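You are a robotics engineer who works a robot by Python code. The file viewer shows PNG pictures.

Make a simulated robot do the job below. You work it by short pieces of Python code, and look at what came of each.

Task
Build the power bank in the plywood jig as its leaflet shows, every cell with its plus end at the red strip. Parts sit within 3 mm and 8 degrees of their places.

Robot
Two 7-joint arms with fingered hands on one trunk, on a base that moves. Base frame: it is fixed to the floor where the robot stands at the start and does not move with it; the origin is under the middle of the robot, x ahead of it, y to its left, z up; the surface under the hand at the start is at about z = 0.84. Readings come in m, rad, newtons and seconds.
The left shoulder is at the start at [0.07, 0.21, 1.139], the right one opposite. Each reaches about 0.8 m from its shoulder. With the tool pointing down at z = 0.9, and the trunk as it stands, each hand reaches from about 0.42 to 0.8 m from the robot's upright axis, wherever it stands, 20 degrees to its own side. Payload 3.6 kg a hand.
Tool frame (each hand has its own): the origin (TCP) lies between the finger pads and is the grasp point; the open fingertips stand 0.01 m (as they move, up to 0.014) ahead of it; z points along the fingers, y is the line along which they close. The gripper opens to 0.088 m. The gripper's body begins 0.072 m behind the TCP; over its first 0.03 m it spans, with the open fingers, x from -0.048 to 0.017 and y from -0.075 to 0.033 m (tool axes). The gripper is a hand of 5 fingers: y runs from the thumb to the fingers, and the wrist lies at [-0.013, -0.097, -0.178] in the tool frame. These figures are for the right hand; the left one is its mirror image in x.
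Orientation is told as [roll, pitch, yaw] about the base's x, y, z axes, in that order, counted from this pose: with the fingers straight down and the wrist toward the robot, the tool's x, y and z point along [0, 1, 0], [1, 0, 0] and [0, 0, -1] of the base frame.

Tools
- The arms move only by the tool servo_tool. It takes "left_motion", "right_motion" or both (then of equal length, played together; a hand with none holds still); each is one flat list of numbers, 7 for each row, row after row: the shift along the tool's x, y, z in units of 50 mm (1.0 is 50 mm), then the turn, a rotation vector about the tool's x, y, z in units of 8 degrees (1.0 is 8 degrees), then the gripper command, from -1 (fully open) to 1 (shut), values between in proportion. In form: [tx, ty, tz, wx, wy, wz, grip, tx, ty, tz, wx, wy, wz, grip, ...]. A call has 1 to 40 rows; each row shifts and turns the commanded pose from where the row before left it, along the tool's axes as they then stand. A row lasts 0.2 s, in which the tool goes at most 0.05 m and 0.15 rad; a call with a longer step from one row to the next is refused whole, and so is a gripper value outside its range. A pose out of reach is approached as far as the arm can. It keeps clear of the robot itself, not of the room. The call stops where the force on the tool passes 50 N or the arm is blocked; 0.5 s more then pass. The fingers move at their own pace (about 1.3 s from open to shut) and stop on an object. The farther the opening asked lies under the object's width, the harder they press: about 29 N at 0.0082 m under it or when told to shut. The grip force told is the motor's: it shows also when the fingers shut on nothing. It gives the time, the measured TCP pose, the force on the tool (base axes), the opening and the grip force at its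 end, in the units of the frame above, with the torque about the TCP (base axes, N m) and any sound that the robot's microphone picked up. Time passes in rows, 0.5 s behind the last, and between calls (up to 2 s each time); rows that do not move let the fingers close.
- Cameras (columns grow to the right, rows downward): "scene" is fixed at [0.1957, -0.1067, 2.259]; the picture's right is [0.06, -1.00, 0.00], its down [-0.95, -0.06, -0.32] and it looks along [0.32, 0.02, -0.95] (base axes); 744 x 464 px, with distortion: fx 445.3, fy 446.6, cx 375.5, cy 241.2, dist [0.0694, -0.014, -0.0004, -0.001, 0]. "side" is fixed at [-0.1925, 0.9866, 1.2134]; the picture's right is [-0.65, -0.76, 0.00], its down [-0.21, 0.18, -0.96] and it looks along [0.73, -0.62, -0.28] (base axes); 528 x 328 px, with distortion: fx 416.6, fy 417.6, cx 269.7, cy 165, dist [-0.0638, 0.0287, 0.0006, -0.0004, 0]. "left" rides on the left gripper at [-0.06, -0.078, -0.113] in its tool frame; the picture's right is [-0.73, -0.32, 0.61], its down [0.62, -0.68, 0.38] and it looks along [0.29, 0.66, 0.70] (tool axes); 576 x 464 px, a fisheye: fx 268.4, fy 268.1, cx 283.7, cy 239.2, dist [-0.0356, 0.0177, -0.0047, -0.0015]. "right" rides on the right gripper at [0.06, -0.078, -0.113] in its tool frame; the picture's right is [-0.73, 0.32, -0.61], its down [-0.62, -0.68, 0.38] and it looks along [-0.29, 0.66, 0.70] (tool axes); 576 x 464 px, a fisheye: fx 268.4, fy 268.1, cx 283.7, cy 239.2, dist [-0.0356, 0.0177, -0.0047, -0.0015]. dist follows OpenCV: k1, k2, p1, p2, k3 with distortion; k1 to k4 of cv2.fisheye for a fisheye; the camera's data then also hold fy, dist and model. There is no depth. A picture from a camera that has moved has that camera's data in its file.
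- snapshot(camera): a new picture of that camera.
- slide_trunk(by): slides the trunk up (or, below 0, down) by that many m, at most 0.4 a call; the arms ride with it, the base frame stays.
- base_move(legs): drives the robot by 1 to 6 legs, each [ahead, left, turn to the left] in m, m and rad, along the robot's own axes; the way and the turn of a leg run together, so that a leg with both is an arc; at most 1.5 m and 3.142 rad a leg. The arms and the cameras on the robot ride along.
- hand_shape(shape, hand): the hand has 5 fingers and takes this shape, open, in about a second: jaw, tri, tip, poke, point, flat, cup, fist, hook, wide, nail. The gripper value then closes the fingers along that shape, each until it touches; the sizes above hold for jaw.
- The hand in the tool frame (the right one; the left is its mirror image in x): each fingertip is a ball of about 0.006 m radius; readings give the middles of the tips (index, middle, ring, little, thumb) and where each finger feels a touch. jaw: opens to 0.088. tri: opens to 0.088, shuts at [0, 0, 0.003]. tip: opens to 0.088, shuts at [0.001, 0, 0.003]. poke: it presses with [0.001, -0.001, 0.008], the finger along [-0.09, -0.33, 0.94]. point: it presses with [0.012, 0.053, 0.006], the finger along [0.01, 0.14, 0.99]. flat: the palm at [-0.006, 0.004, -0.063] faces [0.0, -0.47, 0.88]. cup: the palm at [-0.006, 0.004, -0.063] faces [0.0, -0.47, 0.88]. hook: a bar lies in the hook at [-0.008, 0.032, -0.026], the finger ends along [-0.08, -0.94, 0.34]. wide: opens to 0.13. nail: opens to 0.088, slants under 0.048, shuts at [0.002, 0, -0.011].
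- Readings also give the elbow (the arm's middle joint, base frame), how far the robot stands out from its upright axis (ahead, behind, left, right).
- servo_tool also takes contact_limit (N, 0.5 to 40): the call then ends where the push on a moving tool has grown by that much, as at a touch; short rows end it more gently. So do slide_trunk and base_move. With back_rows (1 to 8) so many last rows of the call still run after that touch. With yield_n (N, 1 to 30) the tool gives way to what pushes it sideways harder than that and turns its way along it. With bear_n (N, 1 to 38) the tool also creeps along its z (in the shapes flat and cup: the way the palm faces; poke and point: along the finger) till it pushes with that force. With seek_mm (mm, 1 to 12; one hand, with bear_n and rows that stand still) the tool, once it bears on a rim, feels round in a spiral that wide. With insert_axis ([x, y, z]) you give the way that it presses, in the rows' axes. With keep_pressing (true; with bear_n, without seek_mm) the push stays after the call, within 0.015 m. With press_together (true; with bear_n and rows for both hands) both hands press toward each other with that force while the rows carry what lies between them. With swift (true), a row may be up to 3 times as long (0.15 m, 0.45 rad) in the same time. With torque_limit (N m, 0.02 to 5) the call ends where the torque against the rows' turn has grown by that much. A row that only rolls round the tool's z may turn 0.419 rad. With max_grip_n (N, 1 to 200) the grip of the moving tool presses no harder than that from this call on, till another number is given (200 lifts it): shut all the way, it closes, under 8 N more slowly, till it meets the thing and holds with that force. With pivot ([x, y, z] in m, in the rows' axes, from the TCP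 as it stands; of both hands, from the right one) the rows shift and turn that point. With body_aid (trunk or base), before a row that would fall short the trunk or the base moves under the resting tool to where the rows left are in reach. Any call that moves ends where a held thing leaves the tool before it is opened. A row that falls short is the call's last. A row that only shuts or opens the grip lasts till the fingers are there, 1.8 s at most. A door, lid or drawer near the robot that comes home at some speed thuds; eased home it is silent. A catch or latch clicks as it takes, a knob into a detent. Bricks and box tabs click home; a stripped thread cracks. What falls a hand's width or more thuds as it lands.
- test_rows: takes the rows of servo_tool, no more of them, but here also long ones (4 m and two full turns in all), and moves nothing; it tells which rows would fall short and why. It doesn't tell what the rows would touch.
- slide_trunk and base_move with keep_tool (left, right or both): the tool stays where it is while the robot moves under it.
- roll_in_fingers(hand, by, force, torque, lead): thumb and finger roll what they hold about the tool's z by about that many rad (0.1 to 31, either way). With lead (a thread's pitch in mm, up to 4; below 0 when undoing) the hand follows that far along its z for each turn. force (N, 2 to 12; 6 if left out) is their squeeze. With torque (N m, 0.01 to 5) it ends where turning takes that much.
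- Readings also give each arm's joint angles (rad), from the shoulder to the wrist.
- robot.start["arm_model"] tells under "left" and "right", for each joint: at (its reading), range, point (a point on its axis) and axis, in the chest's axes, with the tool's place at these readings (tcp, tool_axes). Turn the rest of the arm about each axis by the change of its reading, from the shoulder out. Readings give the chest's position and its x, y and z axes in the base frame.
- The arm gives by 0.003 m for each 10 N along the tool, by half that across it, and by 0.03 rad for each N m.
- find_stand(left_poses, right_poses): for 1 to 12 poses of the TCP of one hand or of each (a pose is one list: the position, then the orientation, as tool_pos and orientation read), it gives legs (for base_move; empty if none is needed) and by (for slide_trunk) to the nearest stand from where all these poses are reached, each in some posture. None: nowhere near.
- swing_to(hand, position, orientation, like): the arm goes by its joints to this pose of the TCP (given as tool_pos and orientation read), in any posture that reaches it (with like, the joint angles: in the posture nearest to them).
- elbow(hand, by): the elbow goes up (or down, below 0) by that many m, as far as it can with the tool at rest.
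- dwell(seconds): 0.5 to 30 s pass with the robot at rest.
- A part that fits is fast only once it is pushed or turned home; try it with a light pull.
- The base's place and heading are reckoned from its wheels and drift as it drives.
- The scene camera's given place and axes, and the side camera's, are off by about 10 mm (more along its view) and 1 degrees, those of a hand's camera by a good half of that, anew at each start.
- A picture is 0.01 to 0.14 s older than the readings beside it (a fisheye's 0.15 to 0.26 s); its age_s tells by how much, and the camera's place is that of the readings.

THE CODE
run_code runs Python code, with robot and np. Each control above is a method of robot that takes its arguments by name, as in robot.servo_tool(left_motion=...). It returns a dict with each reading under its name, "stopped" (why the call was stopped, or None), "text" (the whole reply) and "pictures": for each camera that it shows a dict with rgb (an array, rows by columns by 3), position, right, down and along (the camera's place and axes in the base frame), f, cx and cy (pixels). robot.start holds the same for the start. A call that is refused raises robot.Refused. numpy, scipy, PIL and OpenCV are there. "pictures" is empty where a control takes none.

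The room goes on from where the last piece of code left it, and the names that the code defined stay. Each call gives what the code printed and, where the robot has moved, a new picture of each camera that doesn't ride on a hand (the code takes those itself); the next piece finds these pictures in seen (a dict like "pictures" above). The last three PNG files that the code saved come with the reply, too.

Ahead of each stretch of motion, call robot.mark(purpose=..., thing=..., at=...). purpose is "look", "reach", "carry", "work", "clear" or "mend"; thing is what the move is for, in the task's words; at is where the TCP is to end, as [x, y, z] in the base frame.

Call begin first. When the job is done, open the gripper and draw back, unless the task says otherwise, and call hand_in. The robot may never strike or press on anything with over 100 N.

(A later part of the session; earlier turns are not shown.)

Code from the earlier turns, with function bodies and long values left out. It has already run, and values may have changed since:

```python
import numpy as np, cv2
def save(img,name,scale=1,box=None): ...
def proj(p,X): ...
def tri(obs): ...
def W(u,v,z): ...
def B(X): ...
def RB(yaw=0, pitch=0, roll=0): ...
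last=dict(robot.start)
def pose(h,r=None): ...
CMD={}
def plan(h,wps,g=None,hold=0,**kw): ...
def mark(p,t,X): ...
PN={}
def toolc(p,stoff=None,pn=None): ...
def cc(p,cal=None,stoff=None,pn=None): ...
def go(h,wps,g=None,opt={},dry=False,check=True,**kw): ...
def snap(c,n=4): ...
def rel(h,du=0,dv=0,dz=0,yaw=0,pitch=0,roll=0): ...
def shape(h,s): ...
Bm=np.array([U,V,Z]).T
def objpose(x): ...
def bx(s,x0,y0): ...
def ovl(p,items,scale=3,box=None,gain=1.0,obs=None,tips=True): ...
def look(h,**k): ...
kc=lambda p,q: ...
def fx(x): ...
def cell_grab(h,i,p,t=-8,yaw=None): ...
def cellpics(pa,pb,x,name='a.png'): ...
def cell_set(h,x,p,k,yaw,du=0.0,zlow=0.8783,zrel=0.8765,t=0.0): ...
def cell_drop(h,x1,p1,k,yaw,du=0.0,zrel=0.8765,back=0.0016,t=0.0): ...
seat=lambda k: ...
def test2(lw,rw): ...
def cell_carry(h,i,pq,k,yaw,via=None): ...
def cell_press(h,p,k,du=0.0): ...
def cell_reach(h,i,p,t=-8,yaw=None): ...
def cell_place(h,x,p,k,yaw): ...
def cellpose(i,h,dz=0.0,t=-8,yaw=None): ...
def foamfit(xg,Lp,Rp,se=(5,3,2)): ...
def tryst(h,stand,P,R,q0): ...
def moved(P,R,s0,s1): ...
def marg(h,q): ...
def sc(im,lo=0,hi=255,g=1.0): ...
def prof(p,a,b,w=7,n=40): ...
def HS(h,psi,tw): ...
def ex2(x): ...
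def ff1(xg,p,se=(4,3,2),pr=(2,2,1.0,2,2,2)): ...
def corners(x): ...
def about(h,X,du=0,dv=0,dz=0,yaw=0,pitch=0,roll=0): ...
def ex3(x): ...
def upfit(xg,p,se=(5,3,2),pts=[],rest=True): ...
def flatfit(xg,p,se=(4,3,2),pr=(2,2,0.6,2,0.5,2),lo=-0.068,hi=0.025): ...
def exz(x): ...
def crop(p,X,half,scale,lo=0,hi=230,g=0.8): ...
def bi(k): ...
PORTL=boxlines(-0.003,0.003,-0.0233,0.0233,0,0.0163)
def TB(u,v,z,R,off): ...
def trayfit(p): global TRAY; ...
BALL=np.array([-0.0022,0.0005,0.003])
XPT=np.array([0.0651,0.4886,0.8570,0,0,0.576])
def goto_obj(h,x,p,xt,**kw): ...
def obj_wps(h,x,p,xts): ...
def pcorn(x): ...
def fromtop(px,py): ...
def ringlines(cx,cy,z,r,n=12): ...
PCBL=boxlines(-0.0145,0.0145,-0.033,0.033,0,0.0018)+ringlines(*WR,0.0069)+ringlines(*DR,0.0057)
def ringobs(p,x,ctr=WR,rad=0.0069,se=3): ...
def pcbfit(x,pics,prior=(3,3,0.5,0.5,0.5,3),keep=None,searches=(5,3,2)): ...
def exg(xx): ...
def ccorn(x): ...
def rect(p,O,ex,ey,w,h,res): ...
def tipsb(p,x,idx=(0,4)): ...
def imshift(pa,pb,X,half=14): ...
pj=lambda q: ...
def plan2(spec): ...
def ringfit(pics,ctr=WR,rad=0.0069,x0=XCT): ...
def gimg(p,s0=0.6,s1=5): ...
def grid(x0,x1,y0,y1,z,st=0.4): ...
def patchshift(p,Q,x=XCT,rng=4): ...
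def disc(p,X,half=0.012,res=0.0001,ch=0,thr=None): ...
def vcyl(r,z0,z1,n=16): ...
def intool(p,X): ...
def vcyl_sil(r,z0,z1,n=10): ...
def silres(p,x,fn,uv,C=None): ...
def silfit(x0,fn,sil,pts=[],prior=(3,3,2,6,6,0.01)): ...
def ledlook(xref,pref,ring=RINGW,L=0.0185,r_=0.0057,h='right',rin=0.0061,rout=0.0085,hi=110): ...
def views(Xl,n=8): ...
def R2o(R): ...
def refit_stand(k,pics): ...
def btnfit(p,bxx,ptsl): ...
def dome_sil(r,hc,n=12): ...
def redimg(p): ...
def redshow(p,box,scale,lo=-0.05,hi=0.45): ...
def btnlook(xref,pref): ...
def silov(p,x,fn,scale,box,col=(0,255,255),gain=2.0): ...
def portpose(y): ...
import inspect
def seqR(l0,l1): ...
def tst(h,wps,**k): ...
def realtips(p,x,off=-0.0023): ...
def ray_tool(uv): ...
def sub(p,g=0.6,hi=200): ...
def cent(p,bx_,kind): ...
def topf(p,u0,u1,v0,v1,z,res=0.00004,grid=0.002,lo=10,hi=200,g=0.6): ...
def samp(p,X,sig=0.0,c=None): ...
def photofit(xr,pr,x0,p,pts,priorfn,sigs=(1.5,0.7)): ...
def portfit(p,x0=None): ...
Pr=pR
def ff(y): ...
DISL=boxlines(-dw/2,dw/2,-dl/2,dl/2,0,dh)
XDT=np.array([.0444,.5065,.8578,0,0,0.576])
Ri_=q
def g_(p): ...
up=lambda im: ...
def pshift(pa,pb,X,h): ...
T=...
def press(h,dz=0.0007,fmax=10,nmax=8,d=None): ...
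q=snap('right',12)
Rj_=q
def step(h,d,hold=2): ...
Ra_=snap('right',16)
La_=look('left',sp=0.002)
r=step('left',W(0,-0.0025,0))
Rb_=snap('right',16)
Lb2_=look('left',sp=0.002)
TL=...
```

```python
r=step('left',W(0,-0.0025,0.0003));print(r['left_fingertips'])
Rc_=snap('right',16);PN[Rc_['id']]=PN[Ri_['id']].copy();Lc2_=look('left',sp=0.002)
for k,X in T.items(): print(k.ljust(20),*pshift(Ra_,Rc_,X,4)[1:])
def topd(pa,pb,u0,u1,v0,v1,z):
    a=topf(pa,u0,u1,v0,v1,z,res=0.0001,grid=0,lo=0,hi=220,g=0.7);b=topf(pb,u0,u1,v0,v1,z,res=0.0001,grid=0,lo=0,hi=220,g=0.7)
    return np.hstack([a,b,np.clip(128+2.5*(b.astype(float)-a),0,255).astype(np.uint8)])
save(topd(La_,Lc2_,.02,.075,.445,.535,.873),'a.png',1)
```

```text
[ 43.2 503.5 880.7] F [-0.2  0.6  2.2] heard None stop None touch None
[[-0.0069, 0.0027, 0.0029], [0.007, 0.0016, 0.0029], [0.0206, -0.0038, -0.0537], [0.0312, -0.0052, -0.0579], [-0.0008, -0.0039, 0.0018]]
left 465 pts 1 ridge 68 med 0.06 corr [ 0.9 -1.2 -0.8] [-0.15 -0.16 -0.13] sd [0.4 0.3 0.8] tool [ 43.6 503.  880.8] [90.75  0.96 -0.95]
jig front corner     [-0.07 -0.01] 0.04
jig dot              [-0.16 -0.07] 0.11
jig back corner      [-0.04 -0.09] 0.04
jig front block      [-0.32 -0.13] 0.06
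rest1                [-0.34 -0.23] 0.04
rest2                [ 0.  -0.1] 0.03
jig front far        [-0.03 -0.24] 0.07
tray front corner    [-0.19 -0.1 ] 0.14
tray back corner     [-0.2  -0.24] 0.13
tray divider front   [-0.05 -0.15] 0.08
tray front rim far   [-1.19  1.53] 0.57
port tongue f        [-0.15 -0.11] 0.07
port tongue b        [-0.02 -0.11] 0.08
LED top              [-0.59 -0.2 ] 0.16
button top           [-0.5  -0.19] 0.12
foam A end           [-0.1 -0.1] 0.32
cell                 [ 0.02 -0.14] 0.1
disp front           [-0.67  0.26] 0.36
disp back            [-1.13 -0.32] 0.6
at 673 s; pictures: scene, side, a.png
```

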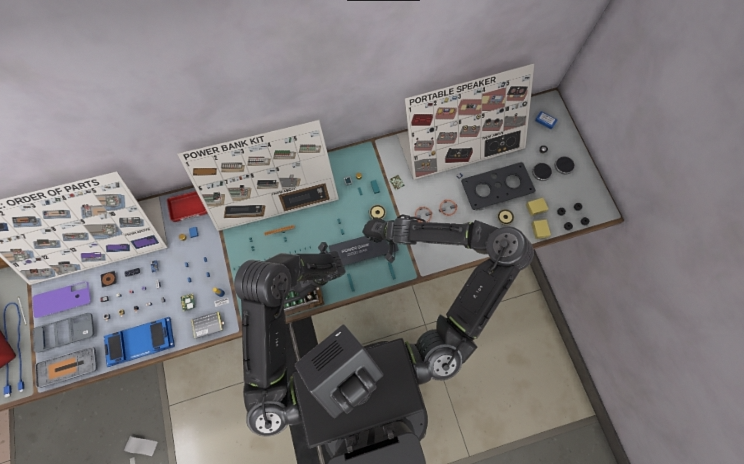

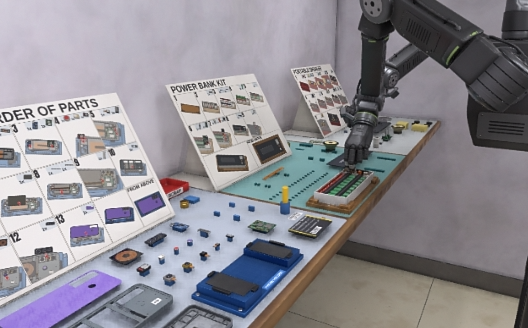

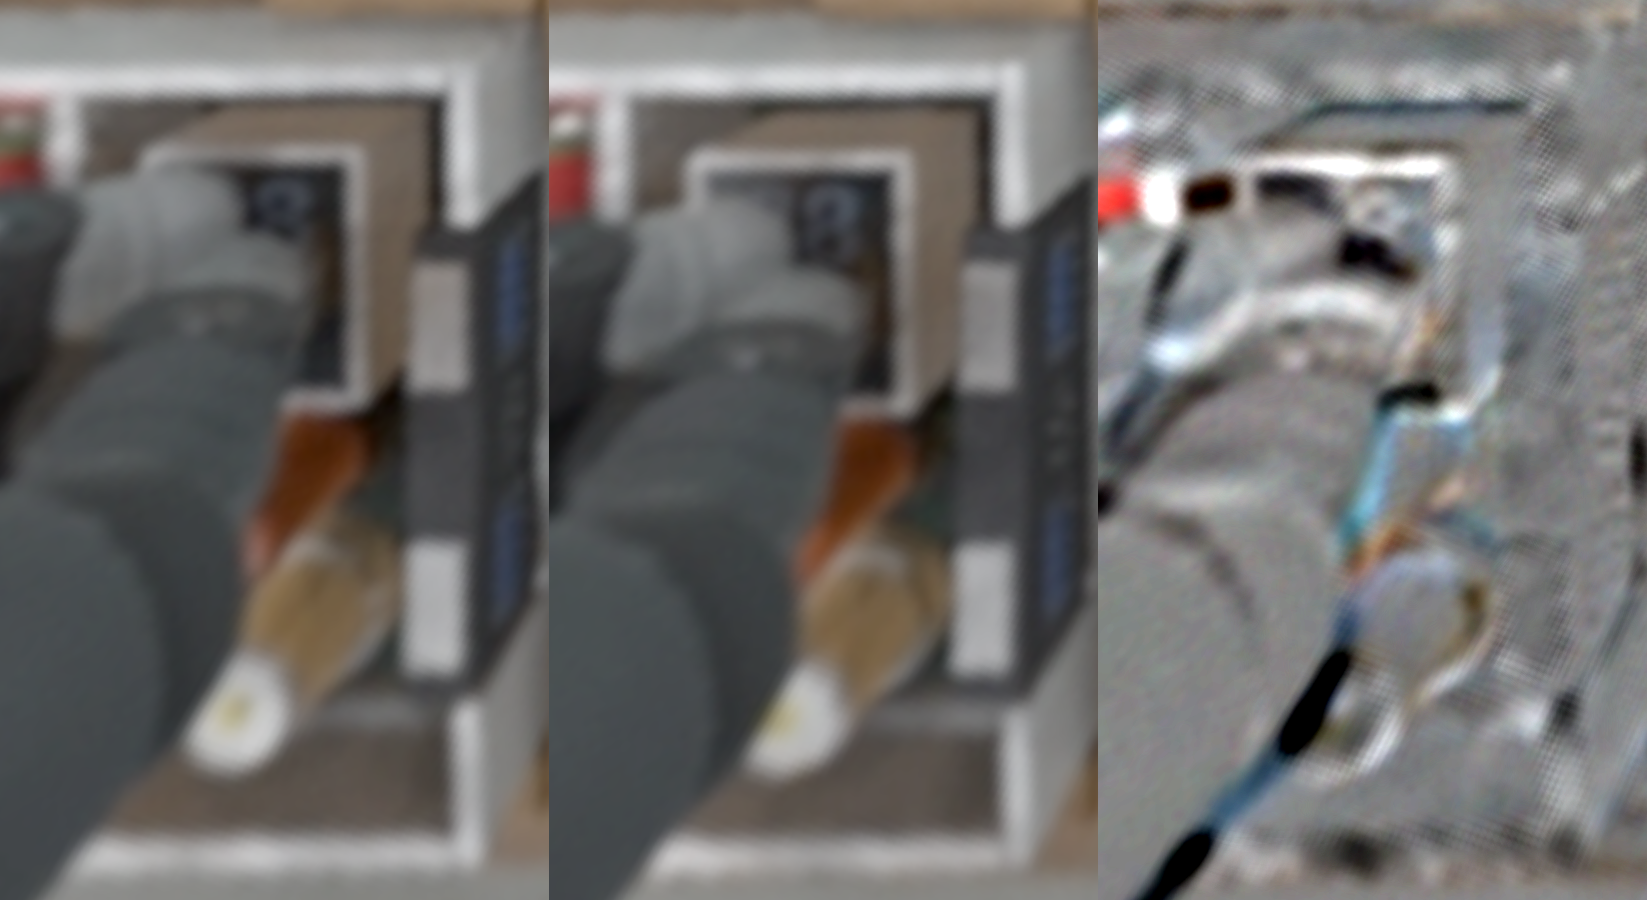

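```python
CMD['left']=pose('left')
offL=pose('left')[0]-toolc(Lc2_)[0];print(B(offL)*1000)
tg=(W(.0402,.4818,.890)+offL,RB(86,0,3))
wp=[rel('left',0,0,0.012),(tg[0]+W(0,0.002,0.003),tg[1]),tg]
tst('left',wp+[(tg[0]-W(0,0,.008),tg[1])],step=0.008)
mark('mend','circuit board',tg[0]-W(0,0,.004))
r=go('left',wp,step=0.008,blend=0.003,hold=1)
pL=look('left',sp=0.002);print(tipsb(pL,np.array([.0444,.4816,.8773,0,0,0]),(0,1,4)))
im,box=crop(pL,W(.044,.49,.872),65,6,0,200,0.7);save(ovl(pL,[((W(.0444,.4816,.8773),Bm),ringlines(0,0,0,0.0045,24),(0,255,255)),(objpose(XDT),DISL,(0,255,0))],6,box,1.5),'a.png',1)
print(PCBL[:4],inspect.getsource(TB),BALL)
```

```text
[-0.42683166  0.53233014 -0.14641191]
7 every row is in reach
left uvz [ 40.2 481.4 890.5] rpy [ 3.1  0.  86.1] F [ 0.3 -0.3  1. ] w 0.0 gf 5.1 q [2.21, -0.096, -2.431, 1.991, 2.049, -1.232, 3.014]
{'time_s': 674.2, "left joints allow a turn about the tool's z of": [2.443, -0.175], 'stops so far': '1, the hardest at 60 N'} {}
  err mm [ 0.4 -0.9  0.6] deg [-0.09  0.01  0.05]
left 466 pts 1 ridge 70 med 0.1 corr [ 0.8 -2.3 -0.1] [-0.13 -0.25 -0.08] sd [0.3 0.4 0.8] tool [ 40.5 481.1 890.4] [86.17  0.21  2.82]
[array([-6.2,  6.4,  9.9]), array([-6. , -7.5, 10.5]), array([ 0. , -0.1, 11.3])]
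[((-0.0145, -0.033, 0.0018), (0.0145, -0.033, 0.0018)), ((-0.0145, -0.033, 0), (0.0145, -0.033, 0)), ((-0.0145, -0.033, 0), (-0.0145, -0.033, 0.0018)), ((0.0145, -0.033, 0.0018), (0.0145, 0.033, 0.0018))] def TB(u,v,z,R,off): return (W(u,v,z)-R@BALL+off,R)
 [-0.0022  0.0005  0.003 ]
at 674 s; pictures: scene, side, a.png
```

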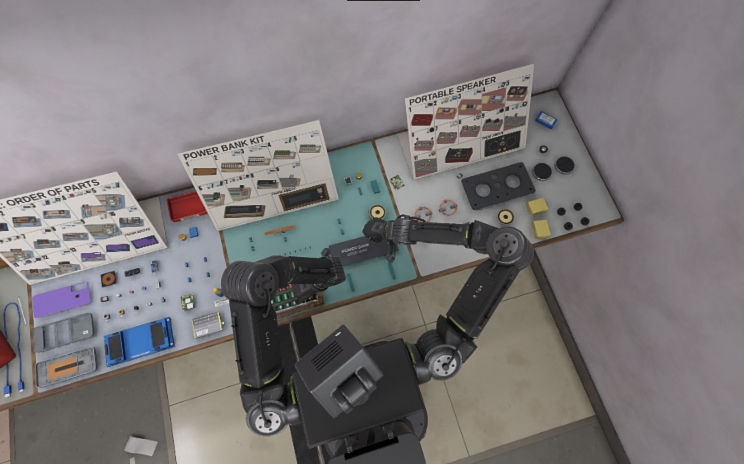

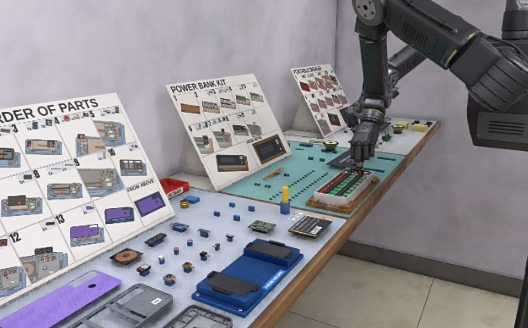

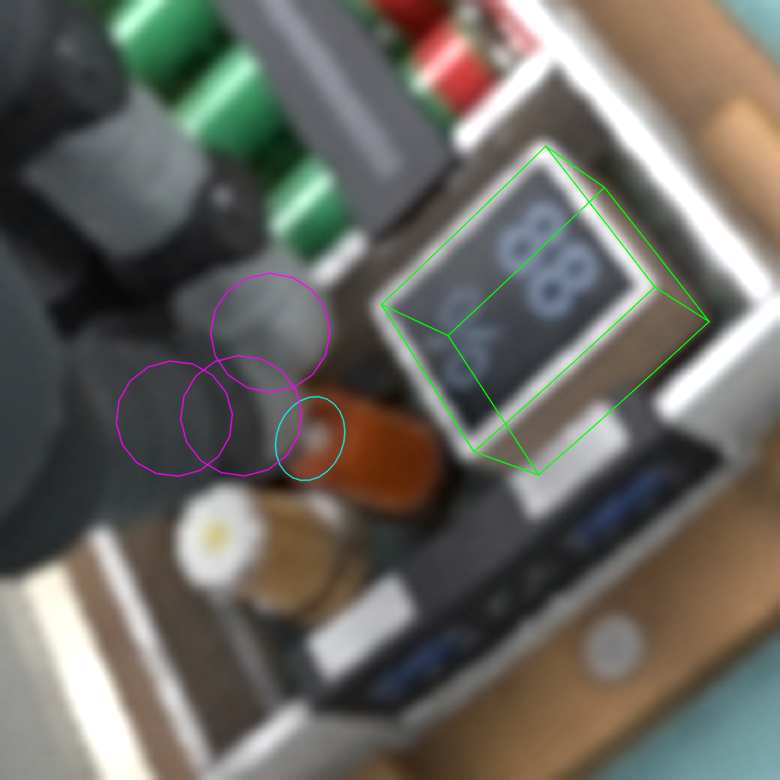

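```python
r=go('left',[rel('left',0,0.0003,-0.008)],step=0.002,opt=dict(contact_limit=2.5))
r=press('left',0.001,11,7)
```

```text
STOPPED stopped in row 5 (left hand): the force on the tool changed by as much as was asked; the commanded pose now lies on the row's line, as far along as the tool got
left uvz [ 39.5 480.6 885.6] rpy [ 3.   0.1 86.1] F [ 1.1 -0.7  2.1] w 0.0 gf 4.9 q [2.199, -0.099, -2.436, 1.99, 2.042, -1.227, 3.019]
{'time_s': 675.8, "left joints allow a turn about the tool's z of": [2.443, -0.175], 'stops so far': '1, the hardest at 60 N', 'stopped in row 5 (left hand)': "the force on the tool changed by as much as was asked; the commanded pose now lies on the row's line, as far along as the tool got"} {}
  err mm [-0.3 -2.   3.7] deg [-0.04 -0.05  0.05]
0 [ 39.5 480.6 885.6] F [ 0.4 -1.   1.6] heard None stop None touch None
1 [ 39.4 480.7 885.4] F [ 0.8 -0.2  3.8] heard None stop None touch [None, None, None, None, [-0.0009, -0.0031, 0.0057]]
2 [ 40.9 480.5 885.3] F [-0.3  0.1  6.6] heard None stop None touch [None, None, None, None, [-0.0011, -0.0037, 0.0059]]
3 [ 41.  480.7 885.2] F [ 0.2 -0.4  9.6] heard None stop None touch [None, None, None, None, [-0.0025, -0.0031, 0.0067]]
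4 [ 41.3 480.8 885. ] F [ 0.2 -0.8 12. ] heard None stop None touch [None, None, None, None, [-0.0017, -0.003, 0.0071]]
at 679 s; pictures: scene, side
```

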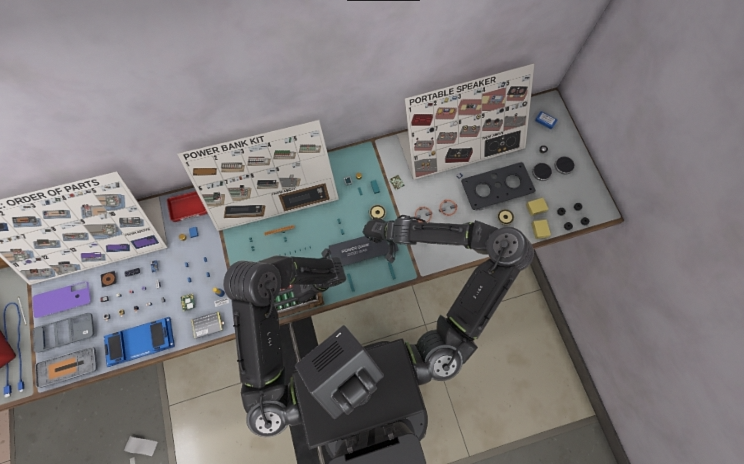

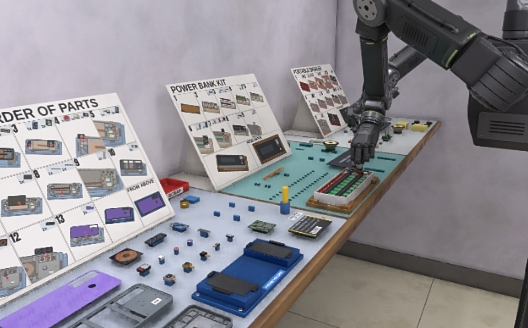

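```python
r=press('left',0.001,18,4)
```

```text
0 [ 41.7 482.1 884.6] F [ 1.  -0.7 14.9] heard None stop None touch [None, None, None, None, [-0.002, -0.0026, 0.0068]]
1 [ 42.1 482.2 884.4] F [ 0.7 -0.7 16.7] heard None stop None touch [None, None, None, None, [-0.0019, -0.0032, 0.0076]]
2 [ 41.7 482.4 884.4] F [ 1.8 -0.7 18.5] heard None stop None touch [None, None, None, None, [-0.0022, -0.0028, 0.0072]]
at 681 s; pictures: scene, side
```

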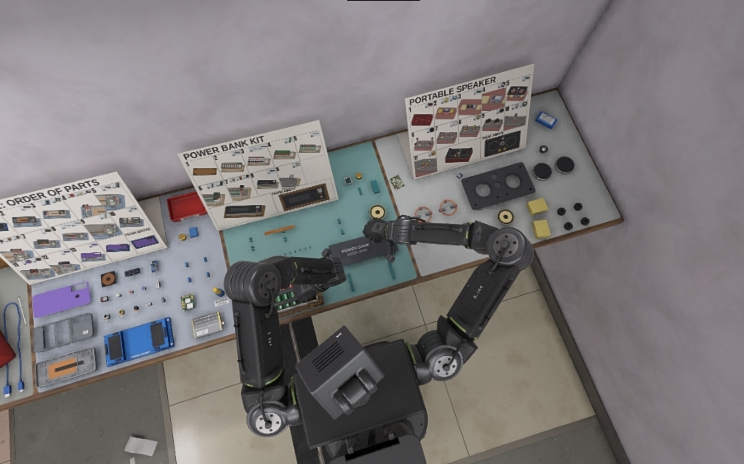

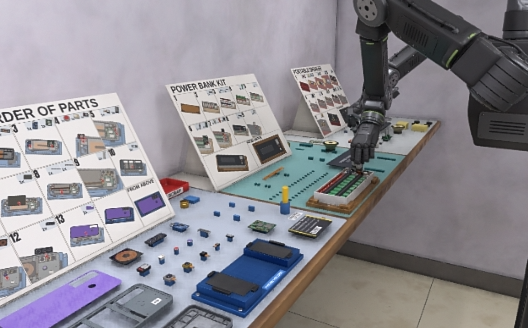

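```python
wpL=[rel('left',0,0,0.010),rel('left',0,0,0.03),(W(-.01,.53,.94),RB(40)),(W(-.09,.56,.945),RB(-45))]
rt=tst('left',wpL,blend=0.008)
if 'every row' in rt['text']:
    mark('clear','circuit board',wpL[-1][0])
    r=go('left',wpL,blend=0.008,hold=1)
    pL=look('left',sp=0.002);Lv_=pL
    save(sc(pL['rgb'],0,230,0.8),'l.png',2)
    PT=np.array([.012,.053,.006]);CMD['right']=pose('right')
    def ptpose(u,v,z,yaw,pitch=8,roll=0,off=np.zeros(3)):
        R=RB(yaw,pitch,roll);return (W(u,v,z)-R@PT+off,R)
    for yaw in (15,25,45,65,88):
        print(yaw,end=' ');tst('right',[ptpose(.10,.50,.915,yaw),ptpose(.054,.474,.895,yaw),ptpose(.054,.474,.855,yaw)])
    print(B(RB(25,8,0)@np.array([.01,.14,.99])))
```

```text
21 every row is in reach
left uvz [-87.9 560.2 944.6] rpy [ -0.2  -0.2 -44.8] F [ 0.2 -0.7  0.2] w 0.0 gf 5.1 q [2.009, 1.239, -2.138, 2.155, 1.524, -0.724, 0.134]
{'time_s': 686.9, "left joints allow a turn about the tool's z of": [1.745, -2.443], 'stops so far': '1, the hardest at 60 N'} {}
  err mm [ 2.1  0.2 -0.4] deg [ 0.   -0.24  0.19]
left 467 pts 79 ridge 171 med 0.23 corr [0.8 0.7 0.5] [ 0.11 -0.08  0.09] sd [0.1 0.1 0.2] tool [-90.4 560.5 945.1] [-44.54  -0.05  -0.18]
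15 10 every row is in reach
25 10 every row is in reach
45 9 every row is in reach
65 9 every row is in reach
88 11 every row is in reach
[-0.00942491 -0.00345024 -0.99984962]
at 687 s; pictures: scene, side, l.png
```

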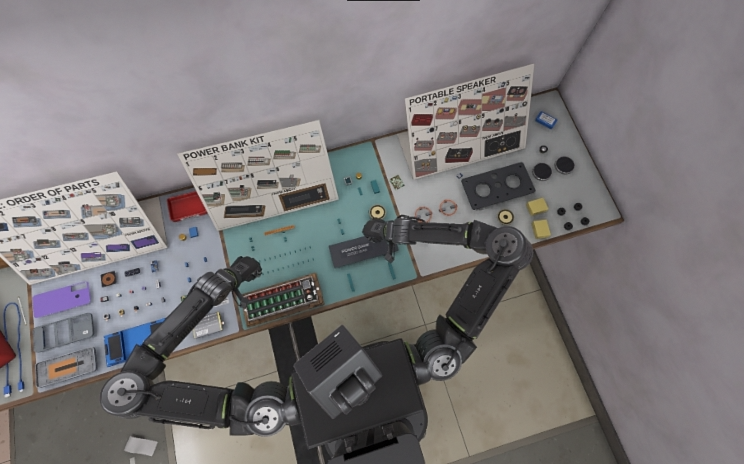

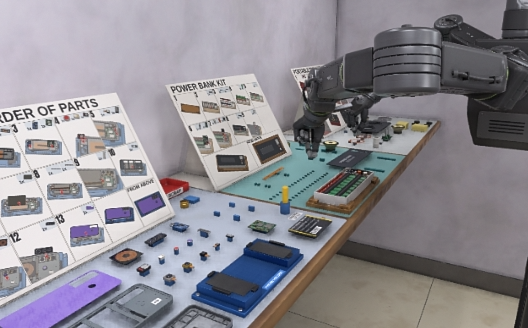

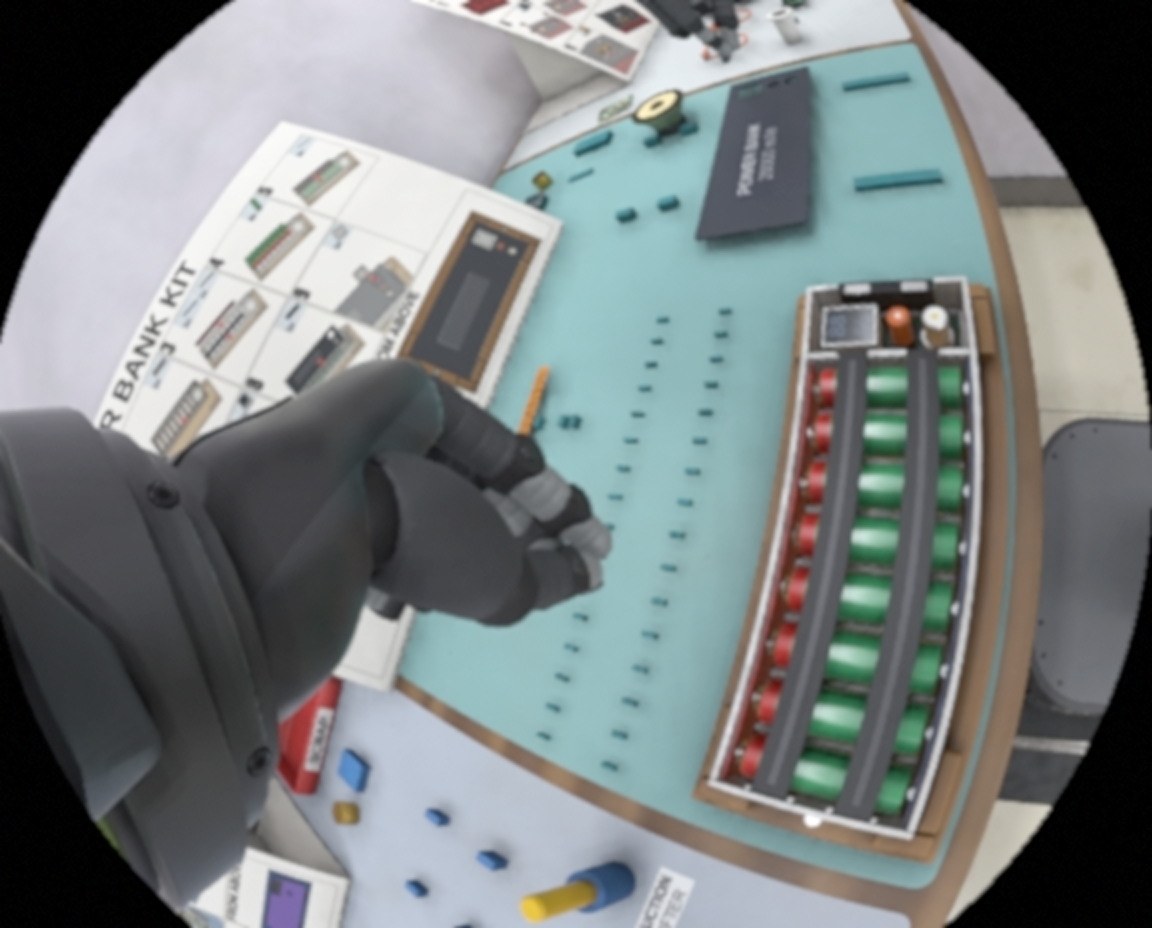

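```python
offR=W(0.0008,0.002,-0.0005)
wp=[ptpose(.10,.50,.912,28,8,off=offR),ptpose(.0545,.4738,.897,25,8,off=offR),ptpose(.0535,.4735,.883,25,8,off=offR)]
mark('mend','circuit board',wp[-1][0]-W(0,0,.025))
r=shape('right','point')
r=go('right',wp,blend=0.012,hold=1)
pR=look('right');Ps=pR;pL=look('left',sp=0.002);Lw_=pL
P,R=toolc(pR);print(pR['tips'],np.round(B(P+R@pR['tips'][0])*1000,1))
im,box=crop(pR,W(.054,.474,.885),70,6,0,200,0.7);print(box)
save(np.hstack([im,ovl(pR,[(objpose(XPT),PORTL,(255,255,0))],6,box,1.5)]),'a.png',1)
im,boxl=crop(pL,W(.054,.474,.89),50,8,0,200,0.7);print(boxl);save(im,'b.png',1)
```

```text
right uvz [284.1 575.  923.2] rpy [ 0.2  0.  44.9] F [-0.4  0.6  0.4] w 0.0 gf 0.0 q [2.183, 0.904, -2.466, 2.128, 1.37, -0.447, 0.496]
{'time_s': 688.5, 'stops so far': '1, the hardest at 60 N'} {}
  tips [[0.0123, 0.0557, -0.0012], [-0.0086, -0.0062, -0.0457], [-0.0202, -0.0099, -0.0479], [-0.0318, -0.0091, -0.052], [0.015, 0.0266, -0.0223]]
right uvz [ 86.7 432.9 895.1] rpy [-0.3  8.1 25. ] F [ 1.  -0.7 -0.4] w 0.0 gf 0.1 q [1.836, 0.213, -1.979, 2.33, 0.983, -1.234, 1.845]
{'time_s': 691.6, "right joints allow a turn about the tool's z of": [1.396, -0.873], 'stops so far': '1, the hardest at 60 N'} {}
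  err mm [-0.3 -0.9 -0.7] deg [ 0.07 -0.34  0.03]
right 468 pts 99 ridge 134 med 0.22 corr [-0.4 -0.5 -0.9] [ 0.03 -0.05 -0.11] sd [0.2 0.3 0.3] tool [ 85.6 431.7 895.7] [25.01  7.96 -0.26]
left 469 pts 80 ridge 171 med 0.26 corr [-0.7 -1.3  0.3] [0.11 0.09 0.07] sd [0.1 0.1 0.2] tool [-90.6 560.2 944.6] [-44.55  -0.07  -0.21]
[[ 0.0115  0.0531 -0.0005]
 [-0.0088 -0.0061 -0.0476]
 [-0.0203 -0.0082 -0.0532]
 [-0.031  -0.0081 -0.0564]
 [ 0.0147  0.0258 -0.023 ]] [ 52.9 474.5 888.8]
(np.int64(211), np.int64(152), np.int64(351), np.int64(292))
(np.int64(405), np.int64(88), np.int64(505), np.int64(188))
at 692 s; pictures: scene, side, a.png, b.png
```

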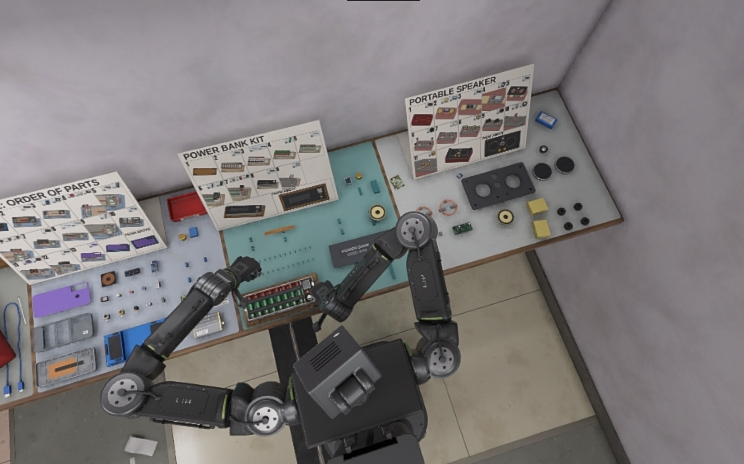

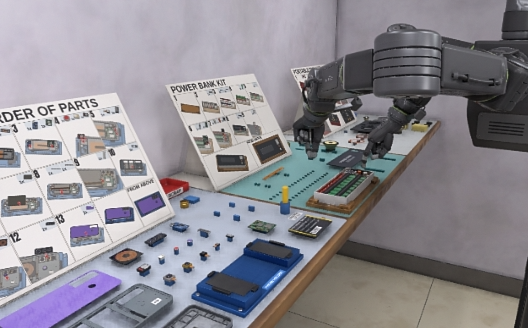

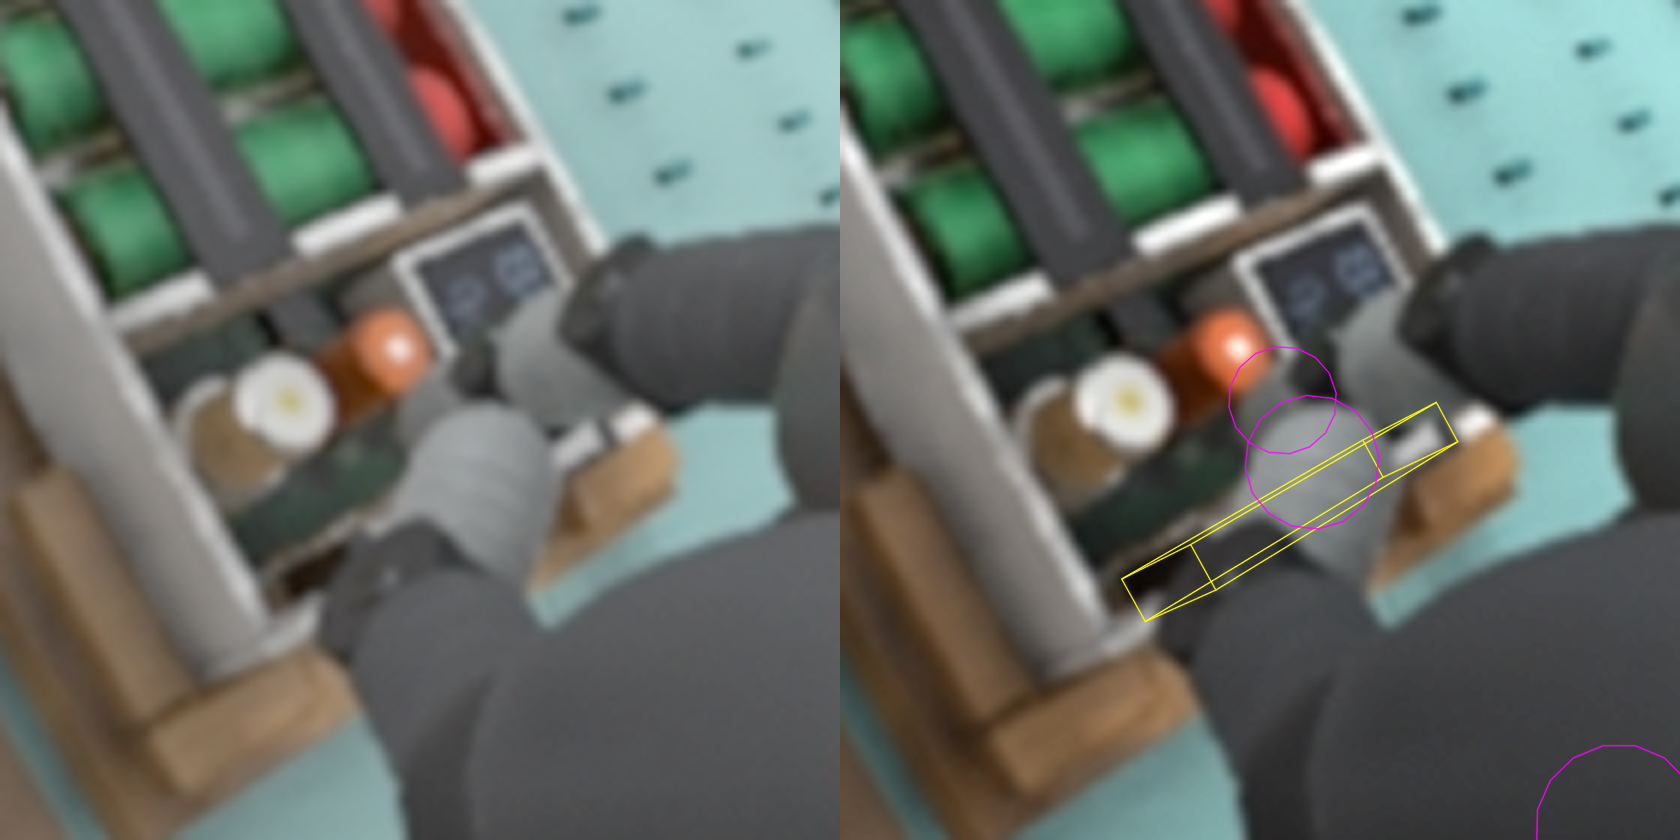

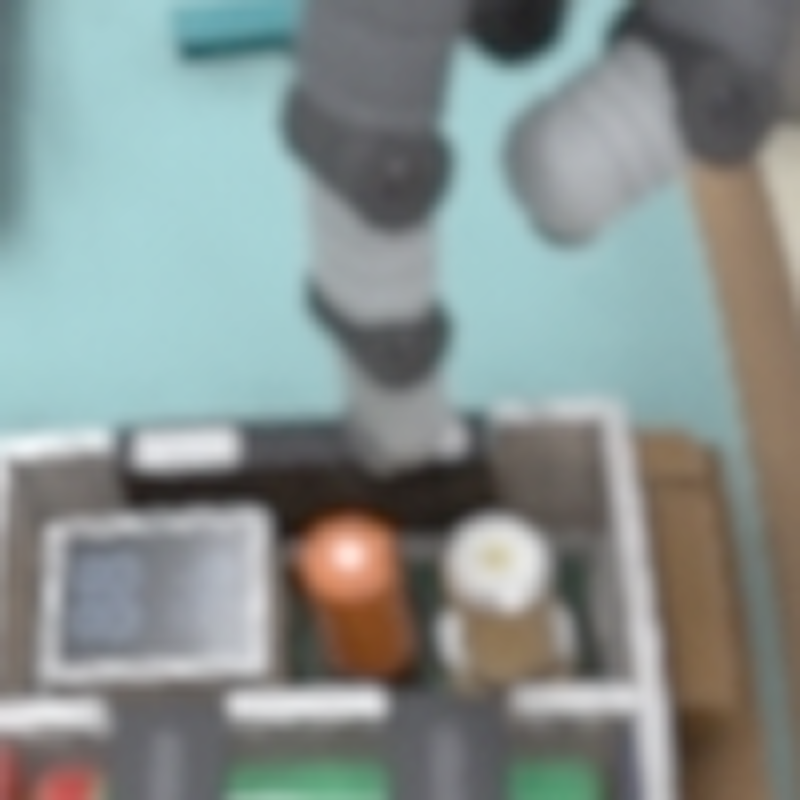

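```python
fl=bx(8,405,88);fr=bx(6,211,152)
X,e=tri([(cc(Lw_),fl(398,425)),(cc(Ps),fr(447,412))]);print('tip',np.round(B(X)*1000,1),np.round(e,1).tolist())
X2,e=tri([(cc(Lw_),fl(375,265)),(cc(Ps),fr(560,355))]);print('mid phalanx',np.round(B(X2)*1000,1),np.round(e,1).tolist())
for nm,a,b2 in (('LED',(497,555),(291,400)),('btn',(349,555),(398,347))):
    Y,e=tri([(cc(Lw_),fl(*a)),(cc(Ps),fr(*b2))]);print(nm,np.round(B(Y)*1000,1),np.round(e,1).tolist())
def fing(u,v,z0,z1,r=0.0055): return ((W(u,v,0),Bm),vcyl(r,z0,z1,16),(0,255,0))
P,R=toolc(Ps);Xt=P+R@Ps['tips'][0];print(np.round(B(Xt)*1000,1))
it=[fing(B(Xt)[0]+.001,B(Xt)[1]+.0005,B(Xt)[2],B(Xt)[2]+.025)]
save(np.hstack([ovl(Lw_,it,8,boxl,1.3,tips=False),ovl(Ps,it,6,box,1.5,tips=False)[:800]]),'a.png',1)
```

```text
tip [ 54.1 475.2 887.3] [[-0.3, -0.3], [-0.6, -0.0]]
mid phalanx [ 55.1 473.3 909.6] [[0.1, 0.1], [0.2, 0.0]]
LED [ 44.7 465.5 876.2] [[0.0, 0.0], [0.0, 0.0]]
btn [ 44.5 482.6 877.2] [[0.0, 0.0], [0.1, 0.0]]
[ 52.9 474.5 888.8]
at 692 s; pictures: a.png
```

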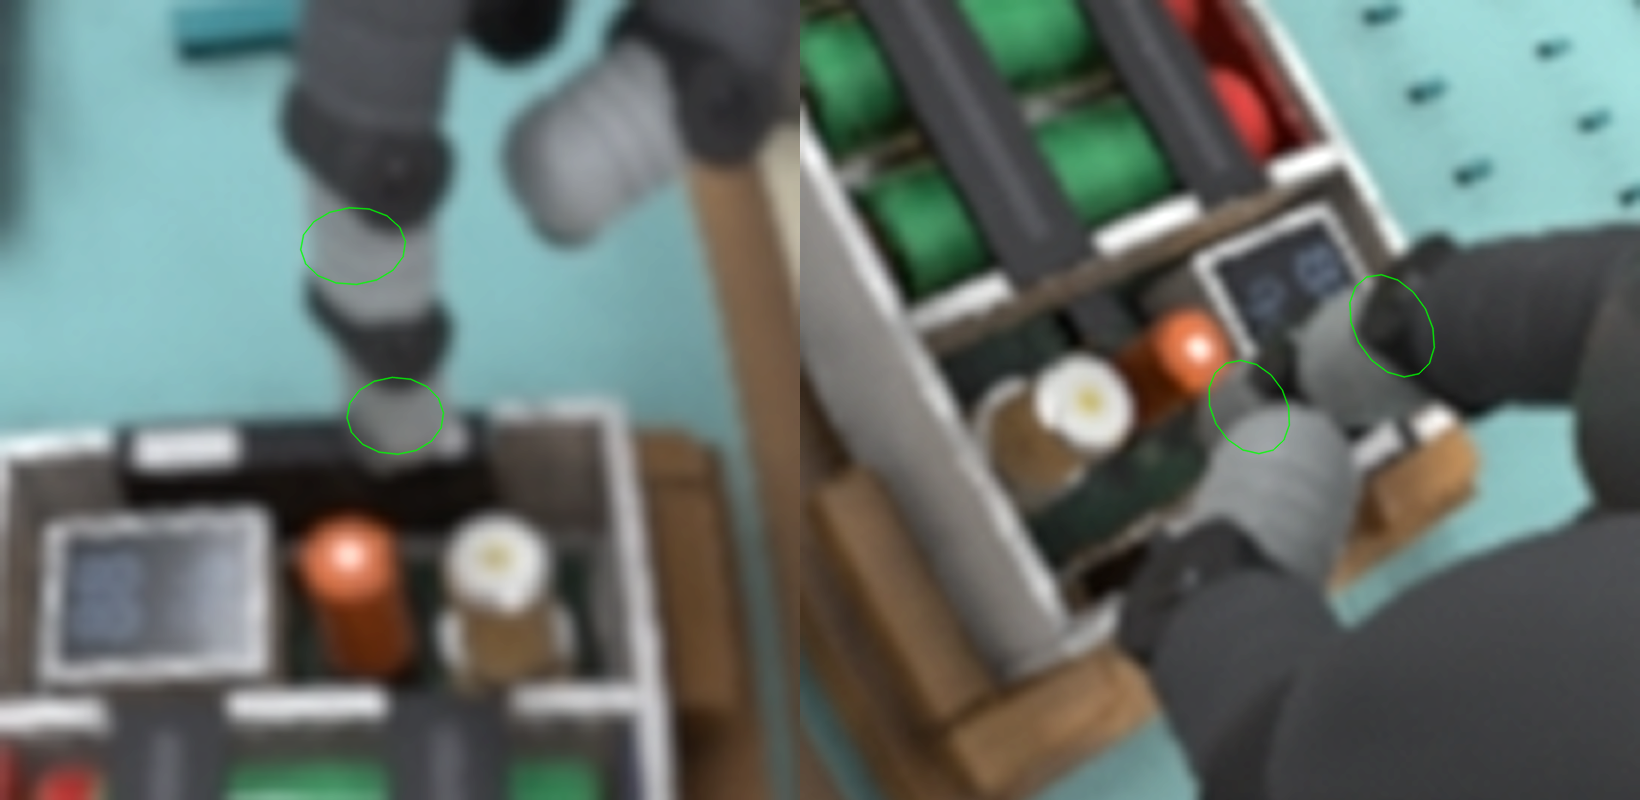

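```python
CMD['right']=pose('right')
r=go('right',[rel('right',-0.0005,-0.0005,-0.004,pitch=1),rel('right',-0.0005,-0.0005,-0.028,pitch=1)],step=0.003,blend=0.001,opt=dict(contact_limit=2))
pR=look('right');Pt2=pR;pL=look('left',sp=0.002);Lx_=pL
P,R=toolc(pR);print(pR['tips'][0],np.round(B(P+R@pR['tips'][0])*1000,1),np.round(B(P+R@pR['tips'][4])*1000,1))
im,box=crop(pR,W(.054,.474,.872),60,7,0,160,0.7);im2,_=crop(pL,W(.054,.474,.875),42,10,0,200,0.7)
save(np.hstack([im,im2]),'a.png',1)
```

```text
STOPPED stopped in row 11 (right hand): the force on the tool changed by as much as was asked; the commanded pose now lies on the row's line, as far along as the tool got
right uvz [ 86.9 431.8 869.6] rpy [ 0.3  8.8 25. ] F [-0.2  0.4  0.4] w 0.0805 gf 0.1 q [1.782, 0.197, -2.033, 2.302, 0.913, -1.208, 1.866]
{'time_s': 694.5, "right joints allow a turn about the tool's z of": [1.571, -0.873], 'heard': 'snap', 'stops so far': '1, the hardest at 60 N', 'stopped in row 11 (right hand)': "the force on the tool changed by as much as was asked; the commanded pose now lies on the row's line, as far along as the tool got"} {'right_touch': [[0.0125, 0.0529, 0.005], None, None, None, None]}
  err mm [ 0.8 -0.6  2.5] deg [ 0.04  0.3  -0.05]
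right 470 pts 90 ridge 143 med 0.2 corr [-0.7 -0.7 -1.2] [ 0.08 -0.11 -0.08] sd [0.2 0.2 0.3] tool [ 85.7 431.3 869.7] [25.11  8.71  0.43]
left 471 pts 80 ridge 170 med 0.24 corr [-0.8 -1.4  0.3] [0.11 0.09 0.06] sd [0.1 0.1 0.2] tool [-90.6 560.3 944.5] [-44.56  -0.07  -0.21]
[ 0.0124  0.0521 -0.0005] [ 52.6 472.8 862.4] [ 60.2 451.4 888.6]
at 694 s; pictures: scene, side, a.png
```

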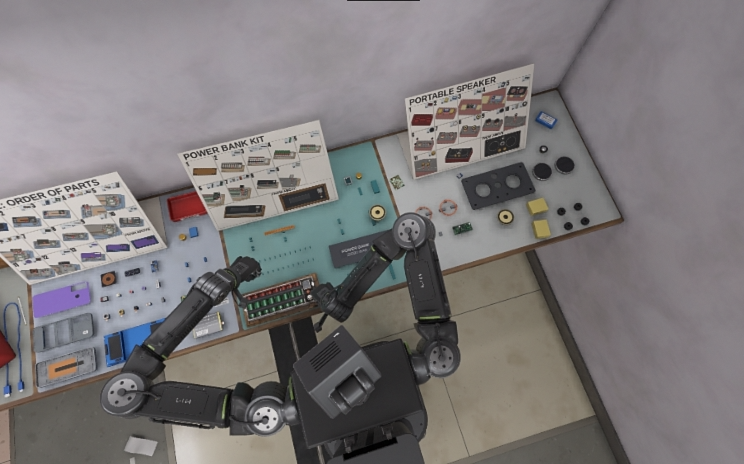

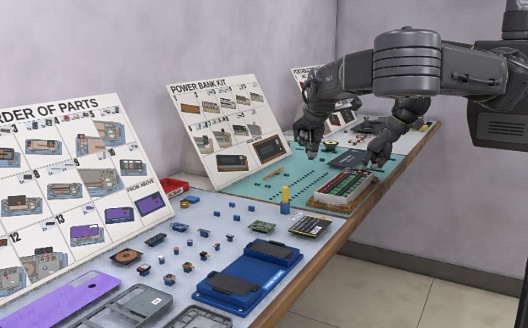

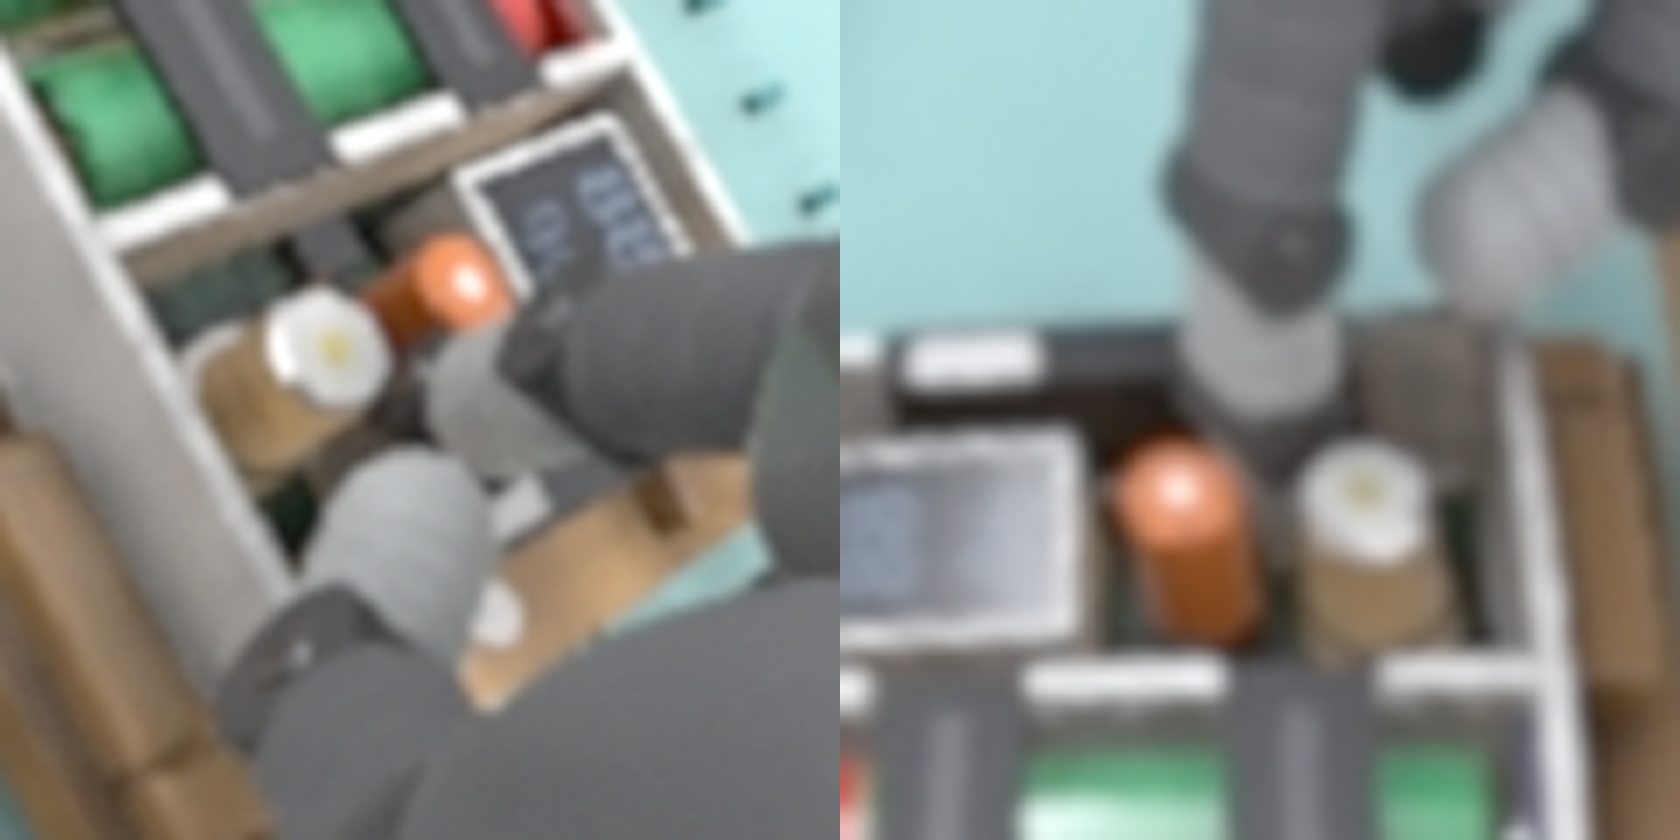

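```python
CMD['right']=pose('right')
mark('clear','circuit board',rel('right',0,0,0.035)[0])
r=go('right',[rel('right',0,0.0003,0.032)],step=0.005,opt=dict(contact_limit=4))
pL=look('left',sp=0.002);Ly_=pL
save(topf(Pr,.125,.375,.53,.64,.8505,res=0.00015,grid=0.01,lo=10,hi=200,g=0.8),'a.png',1)
print(views(W(.25,.585,.85),14))
im,_=crop(pL,W(.045,.488,.87),60,7,0,220,0.8);save(im,'b.png',1)
```

```text
right uvz [ 86.4 432.1 900.9] rpy [ 0.3  8.9 25. ] F [-0.7  0.4 -0.1] w 0.0001 gf 0.1 q [1.847, 0.227, -1.962, 2.328, 1.021, -1.22, 1.822]
{'time_s': 696.5, "right joints allow a turn about the tool's z of": [1.396, -0.873], 'stops so far': '1, the hardest at 60 N'} {}
  err mm [-0.5 -0.  -0.7] deg [-0.1  -0.05 -0.  ]
left 472 pts 81 ridge 171 med 0.23 corr [-0.7 -1.5  0.3] [0.12 0.08 0.05] sd [0.1 0.1 0.2] tool [-90.6 560.2 944.6] [-44.56  -0.08  -0.2 ]
[(0.72, 216, 'right', [89.0, 315.0], [21.0, -13.0, 192.0]), (0.81, 318, 'right', [95.0, 78.0], [135.0, 110.0, 127.0]), (0.81, 319, 'right', [96.0, 78.0], [136.0, 110.0, 127.0]), (0.82, 430, 'right', [467.0, 221.0], [-66.0, -168.0, 126.0]), (0.82, 431, 'right', [464.0, 224.0], [-69.0, -168.0, 126.0]), (0.83, 444, 'right', [216.0, 269.0], [48.0, -102.0, 194.0]), (0.83, 447, 'right', [216.0, 269.0], [47.0, -102.0, 194.0]), (0.83, 451, 'right', [216.0, 269.0], [47.0, -101.0, 193.0]), (0.83, 453, 'right', [216.0, 269.0], [48.0, -101.0, 193.0]), (0.83, 456, 'right', [216.0, 269.0], [48.0, -101.0, 193.0]), (0.83, 458, 'right', [216.0, 269.0], [47.0, -101.0, 193.0]), (0.83, 459, 'right', [217.0, 269.0], [47.0, -102.0, 193.0]), (0.83, 460, 'right', [216.0, 269.0], [48.0, -102.0, 193.0]), (0.83, 462, 'right', [216.0, 269.0], [48.0, -101.0, 193.0])]
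at 697 s; pictures: scene, side, a.png, b.png
```

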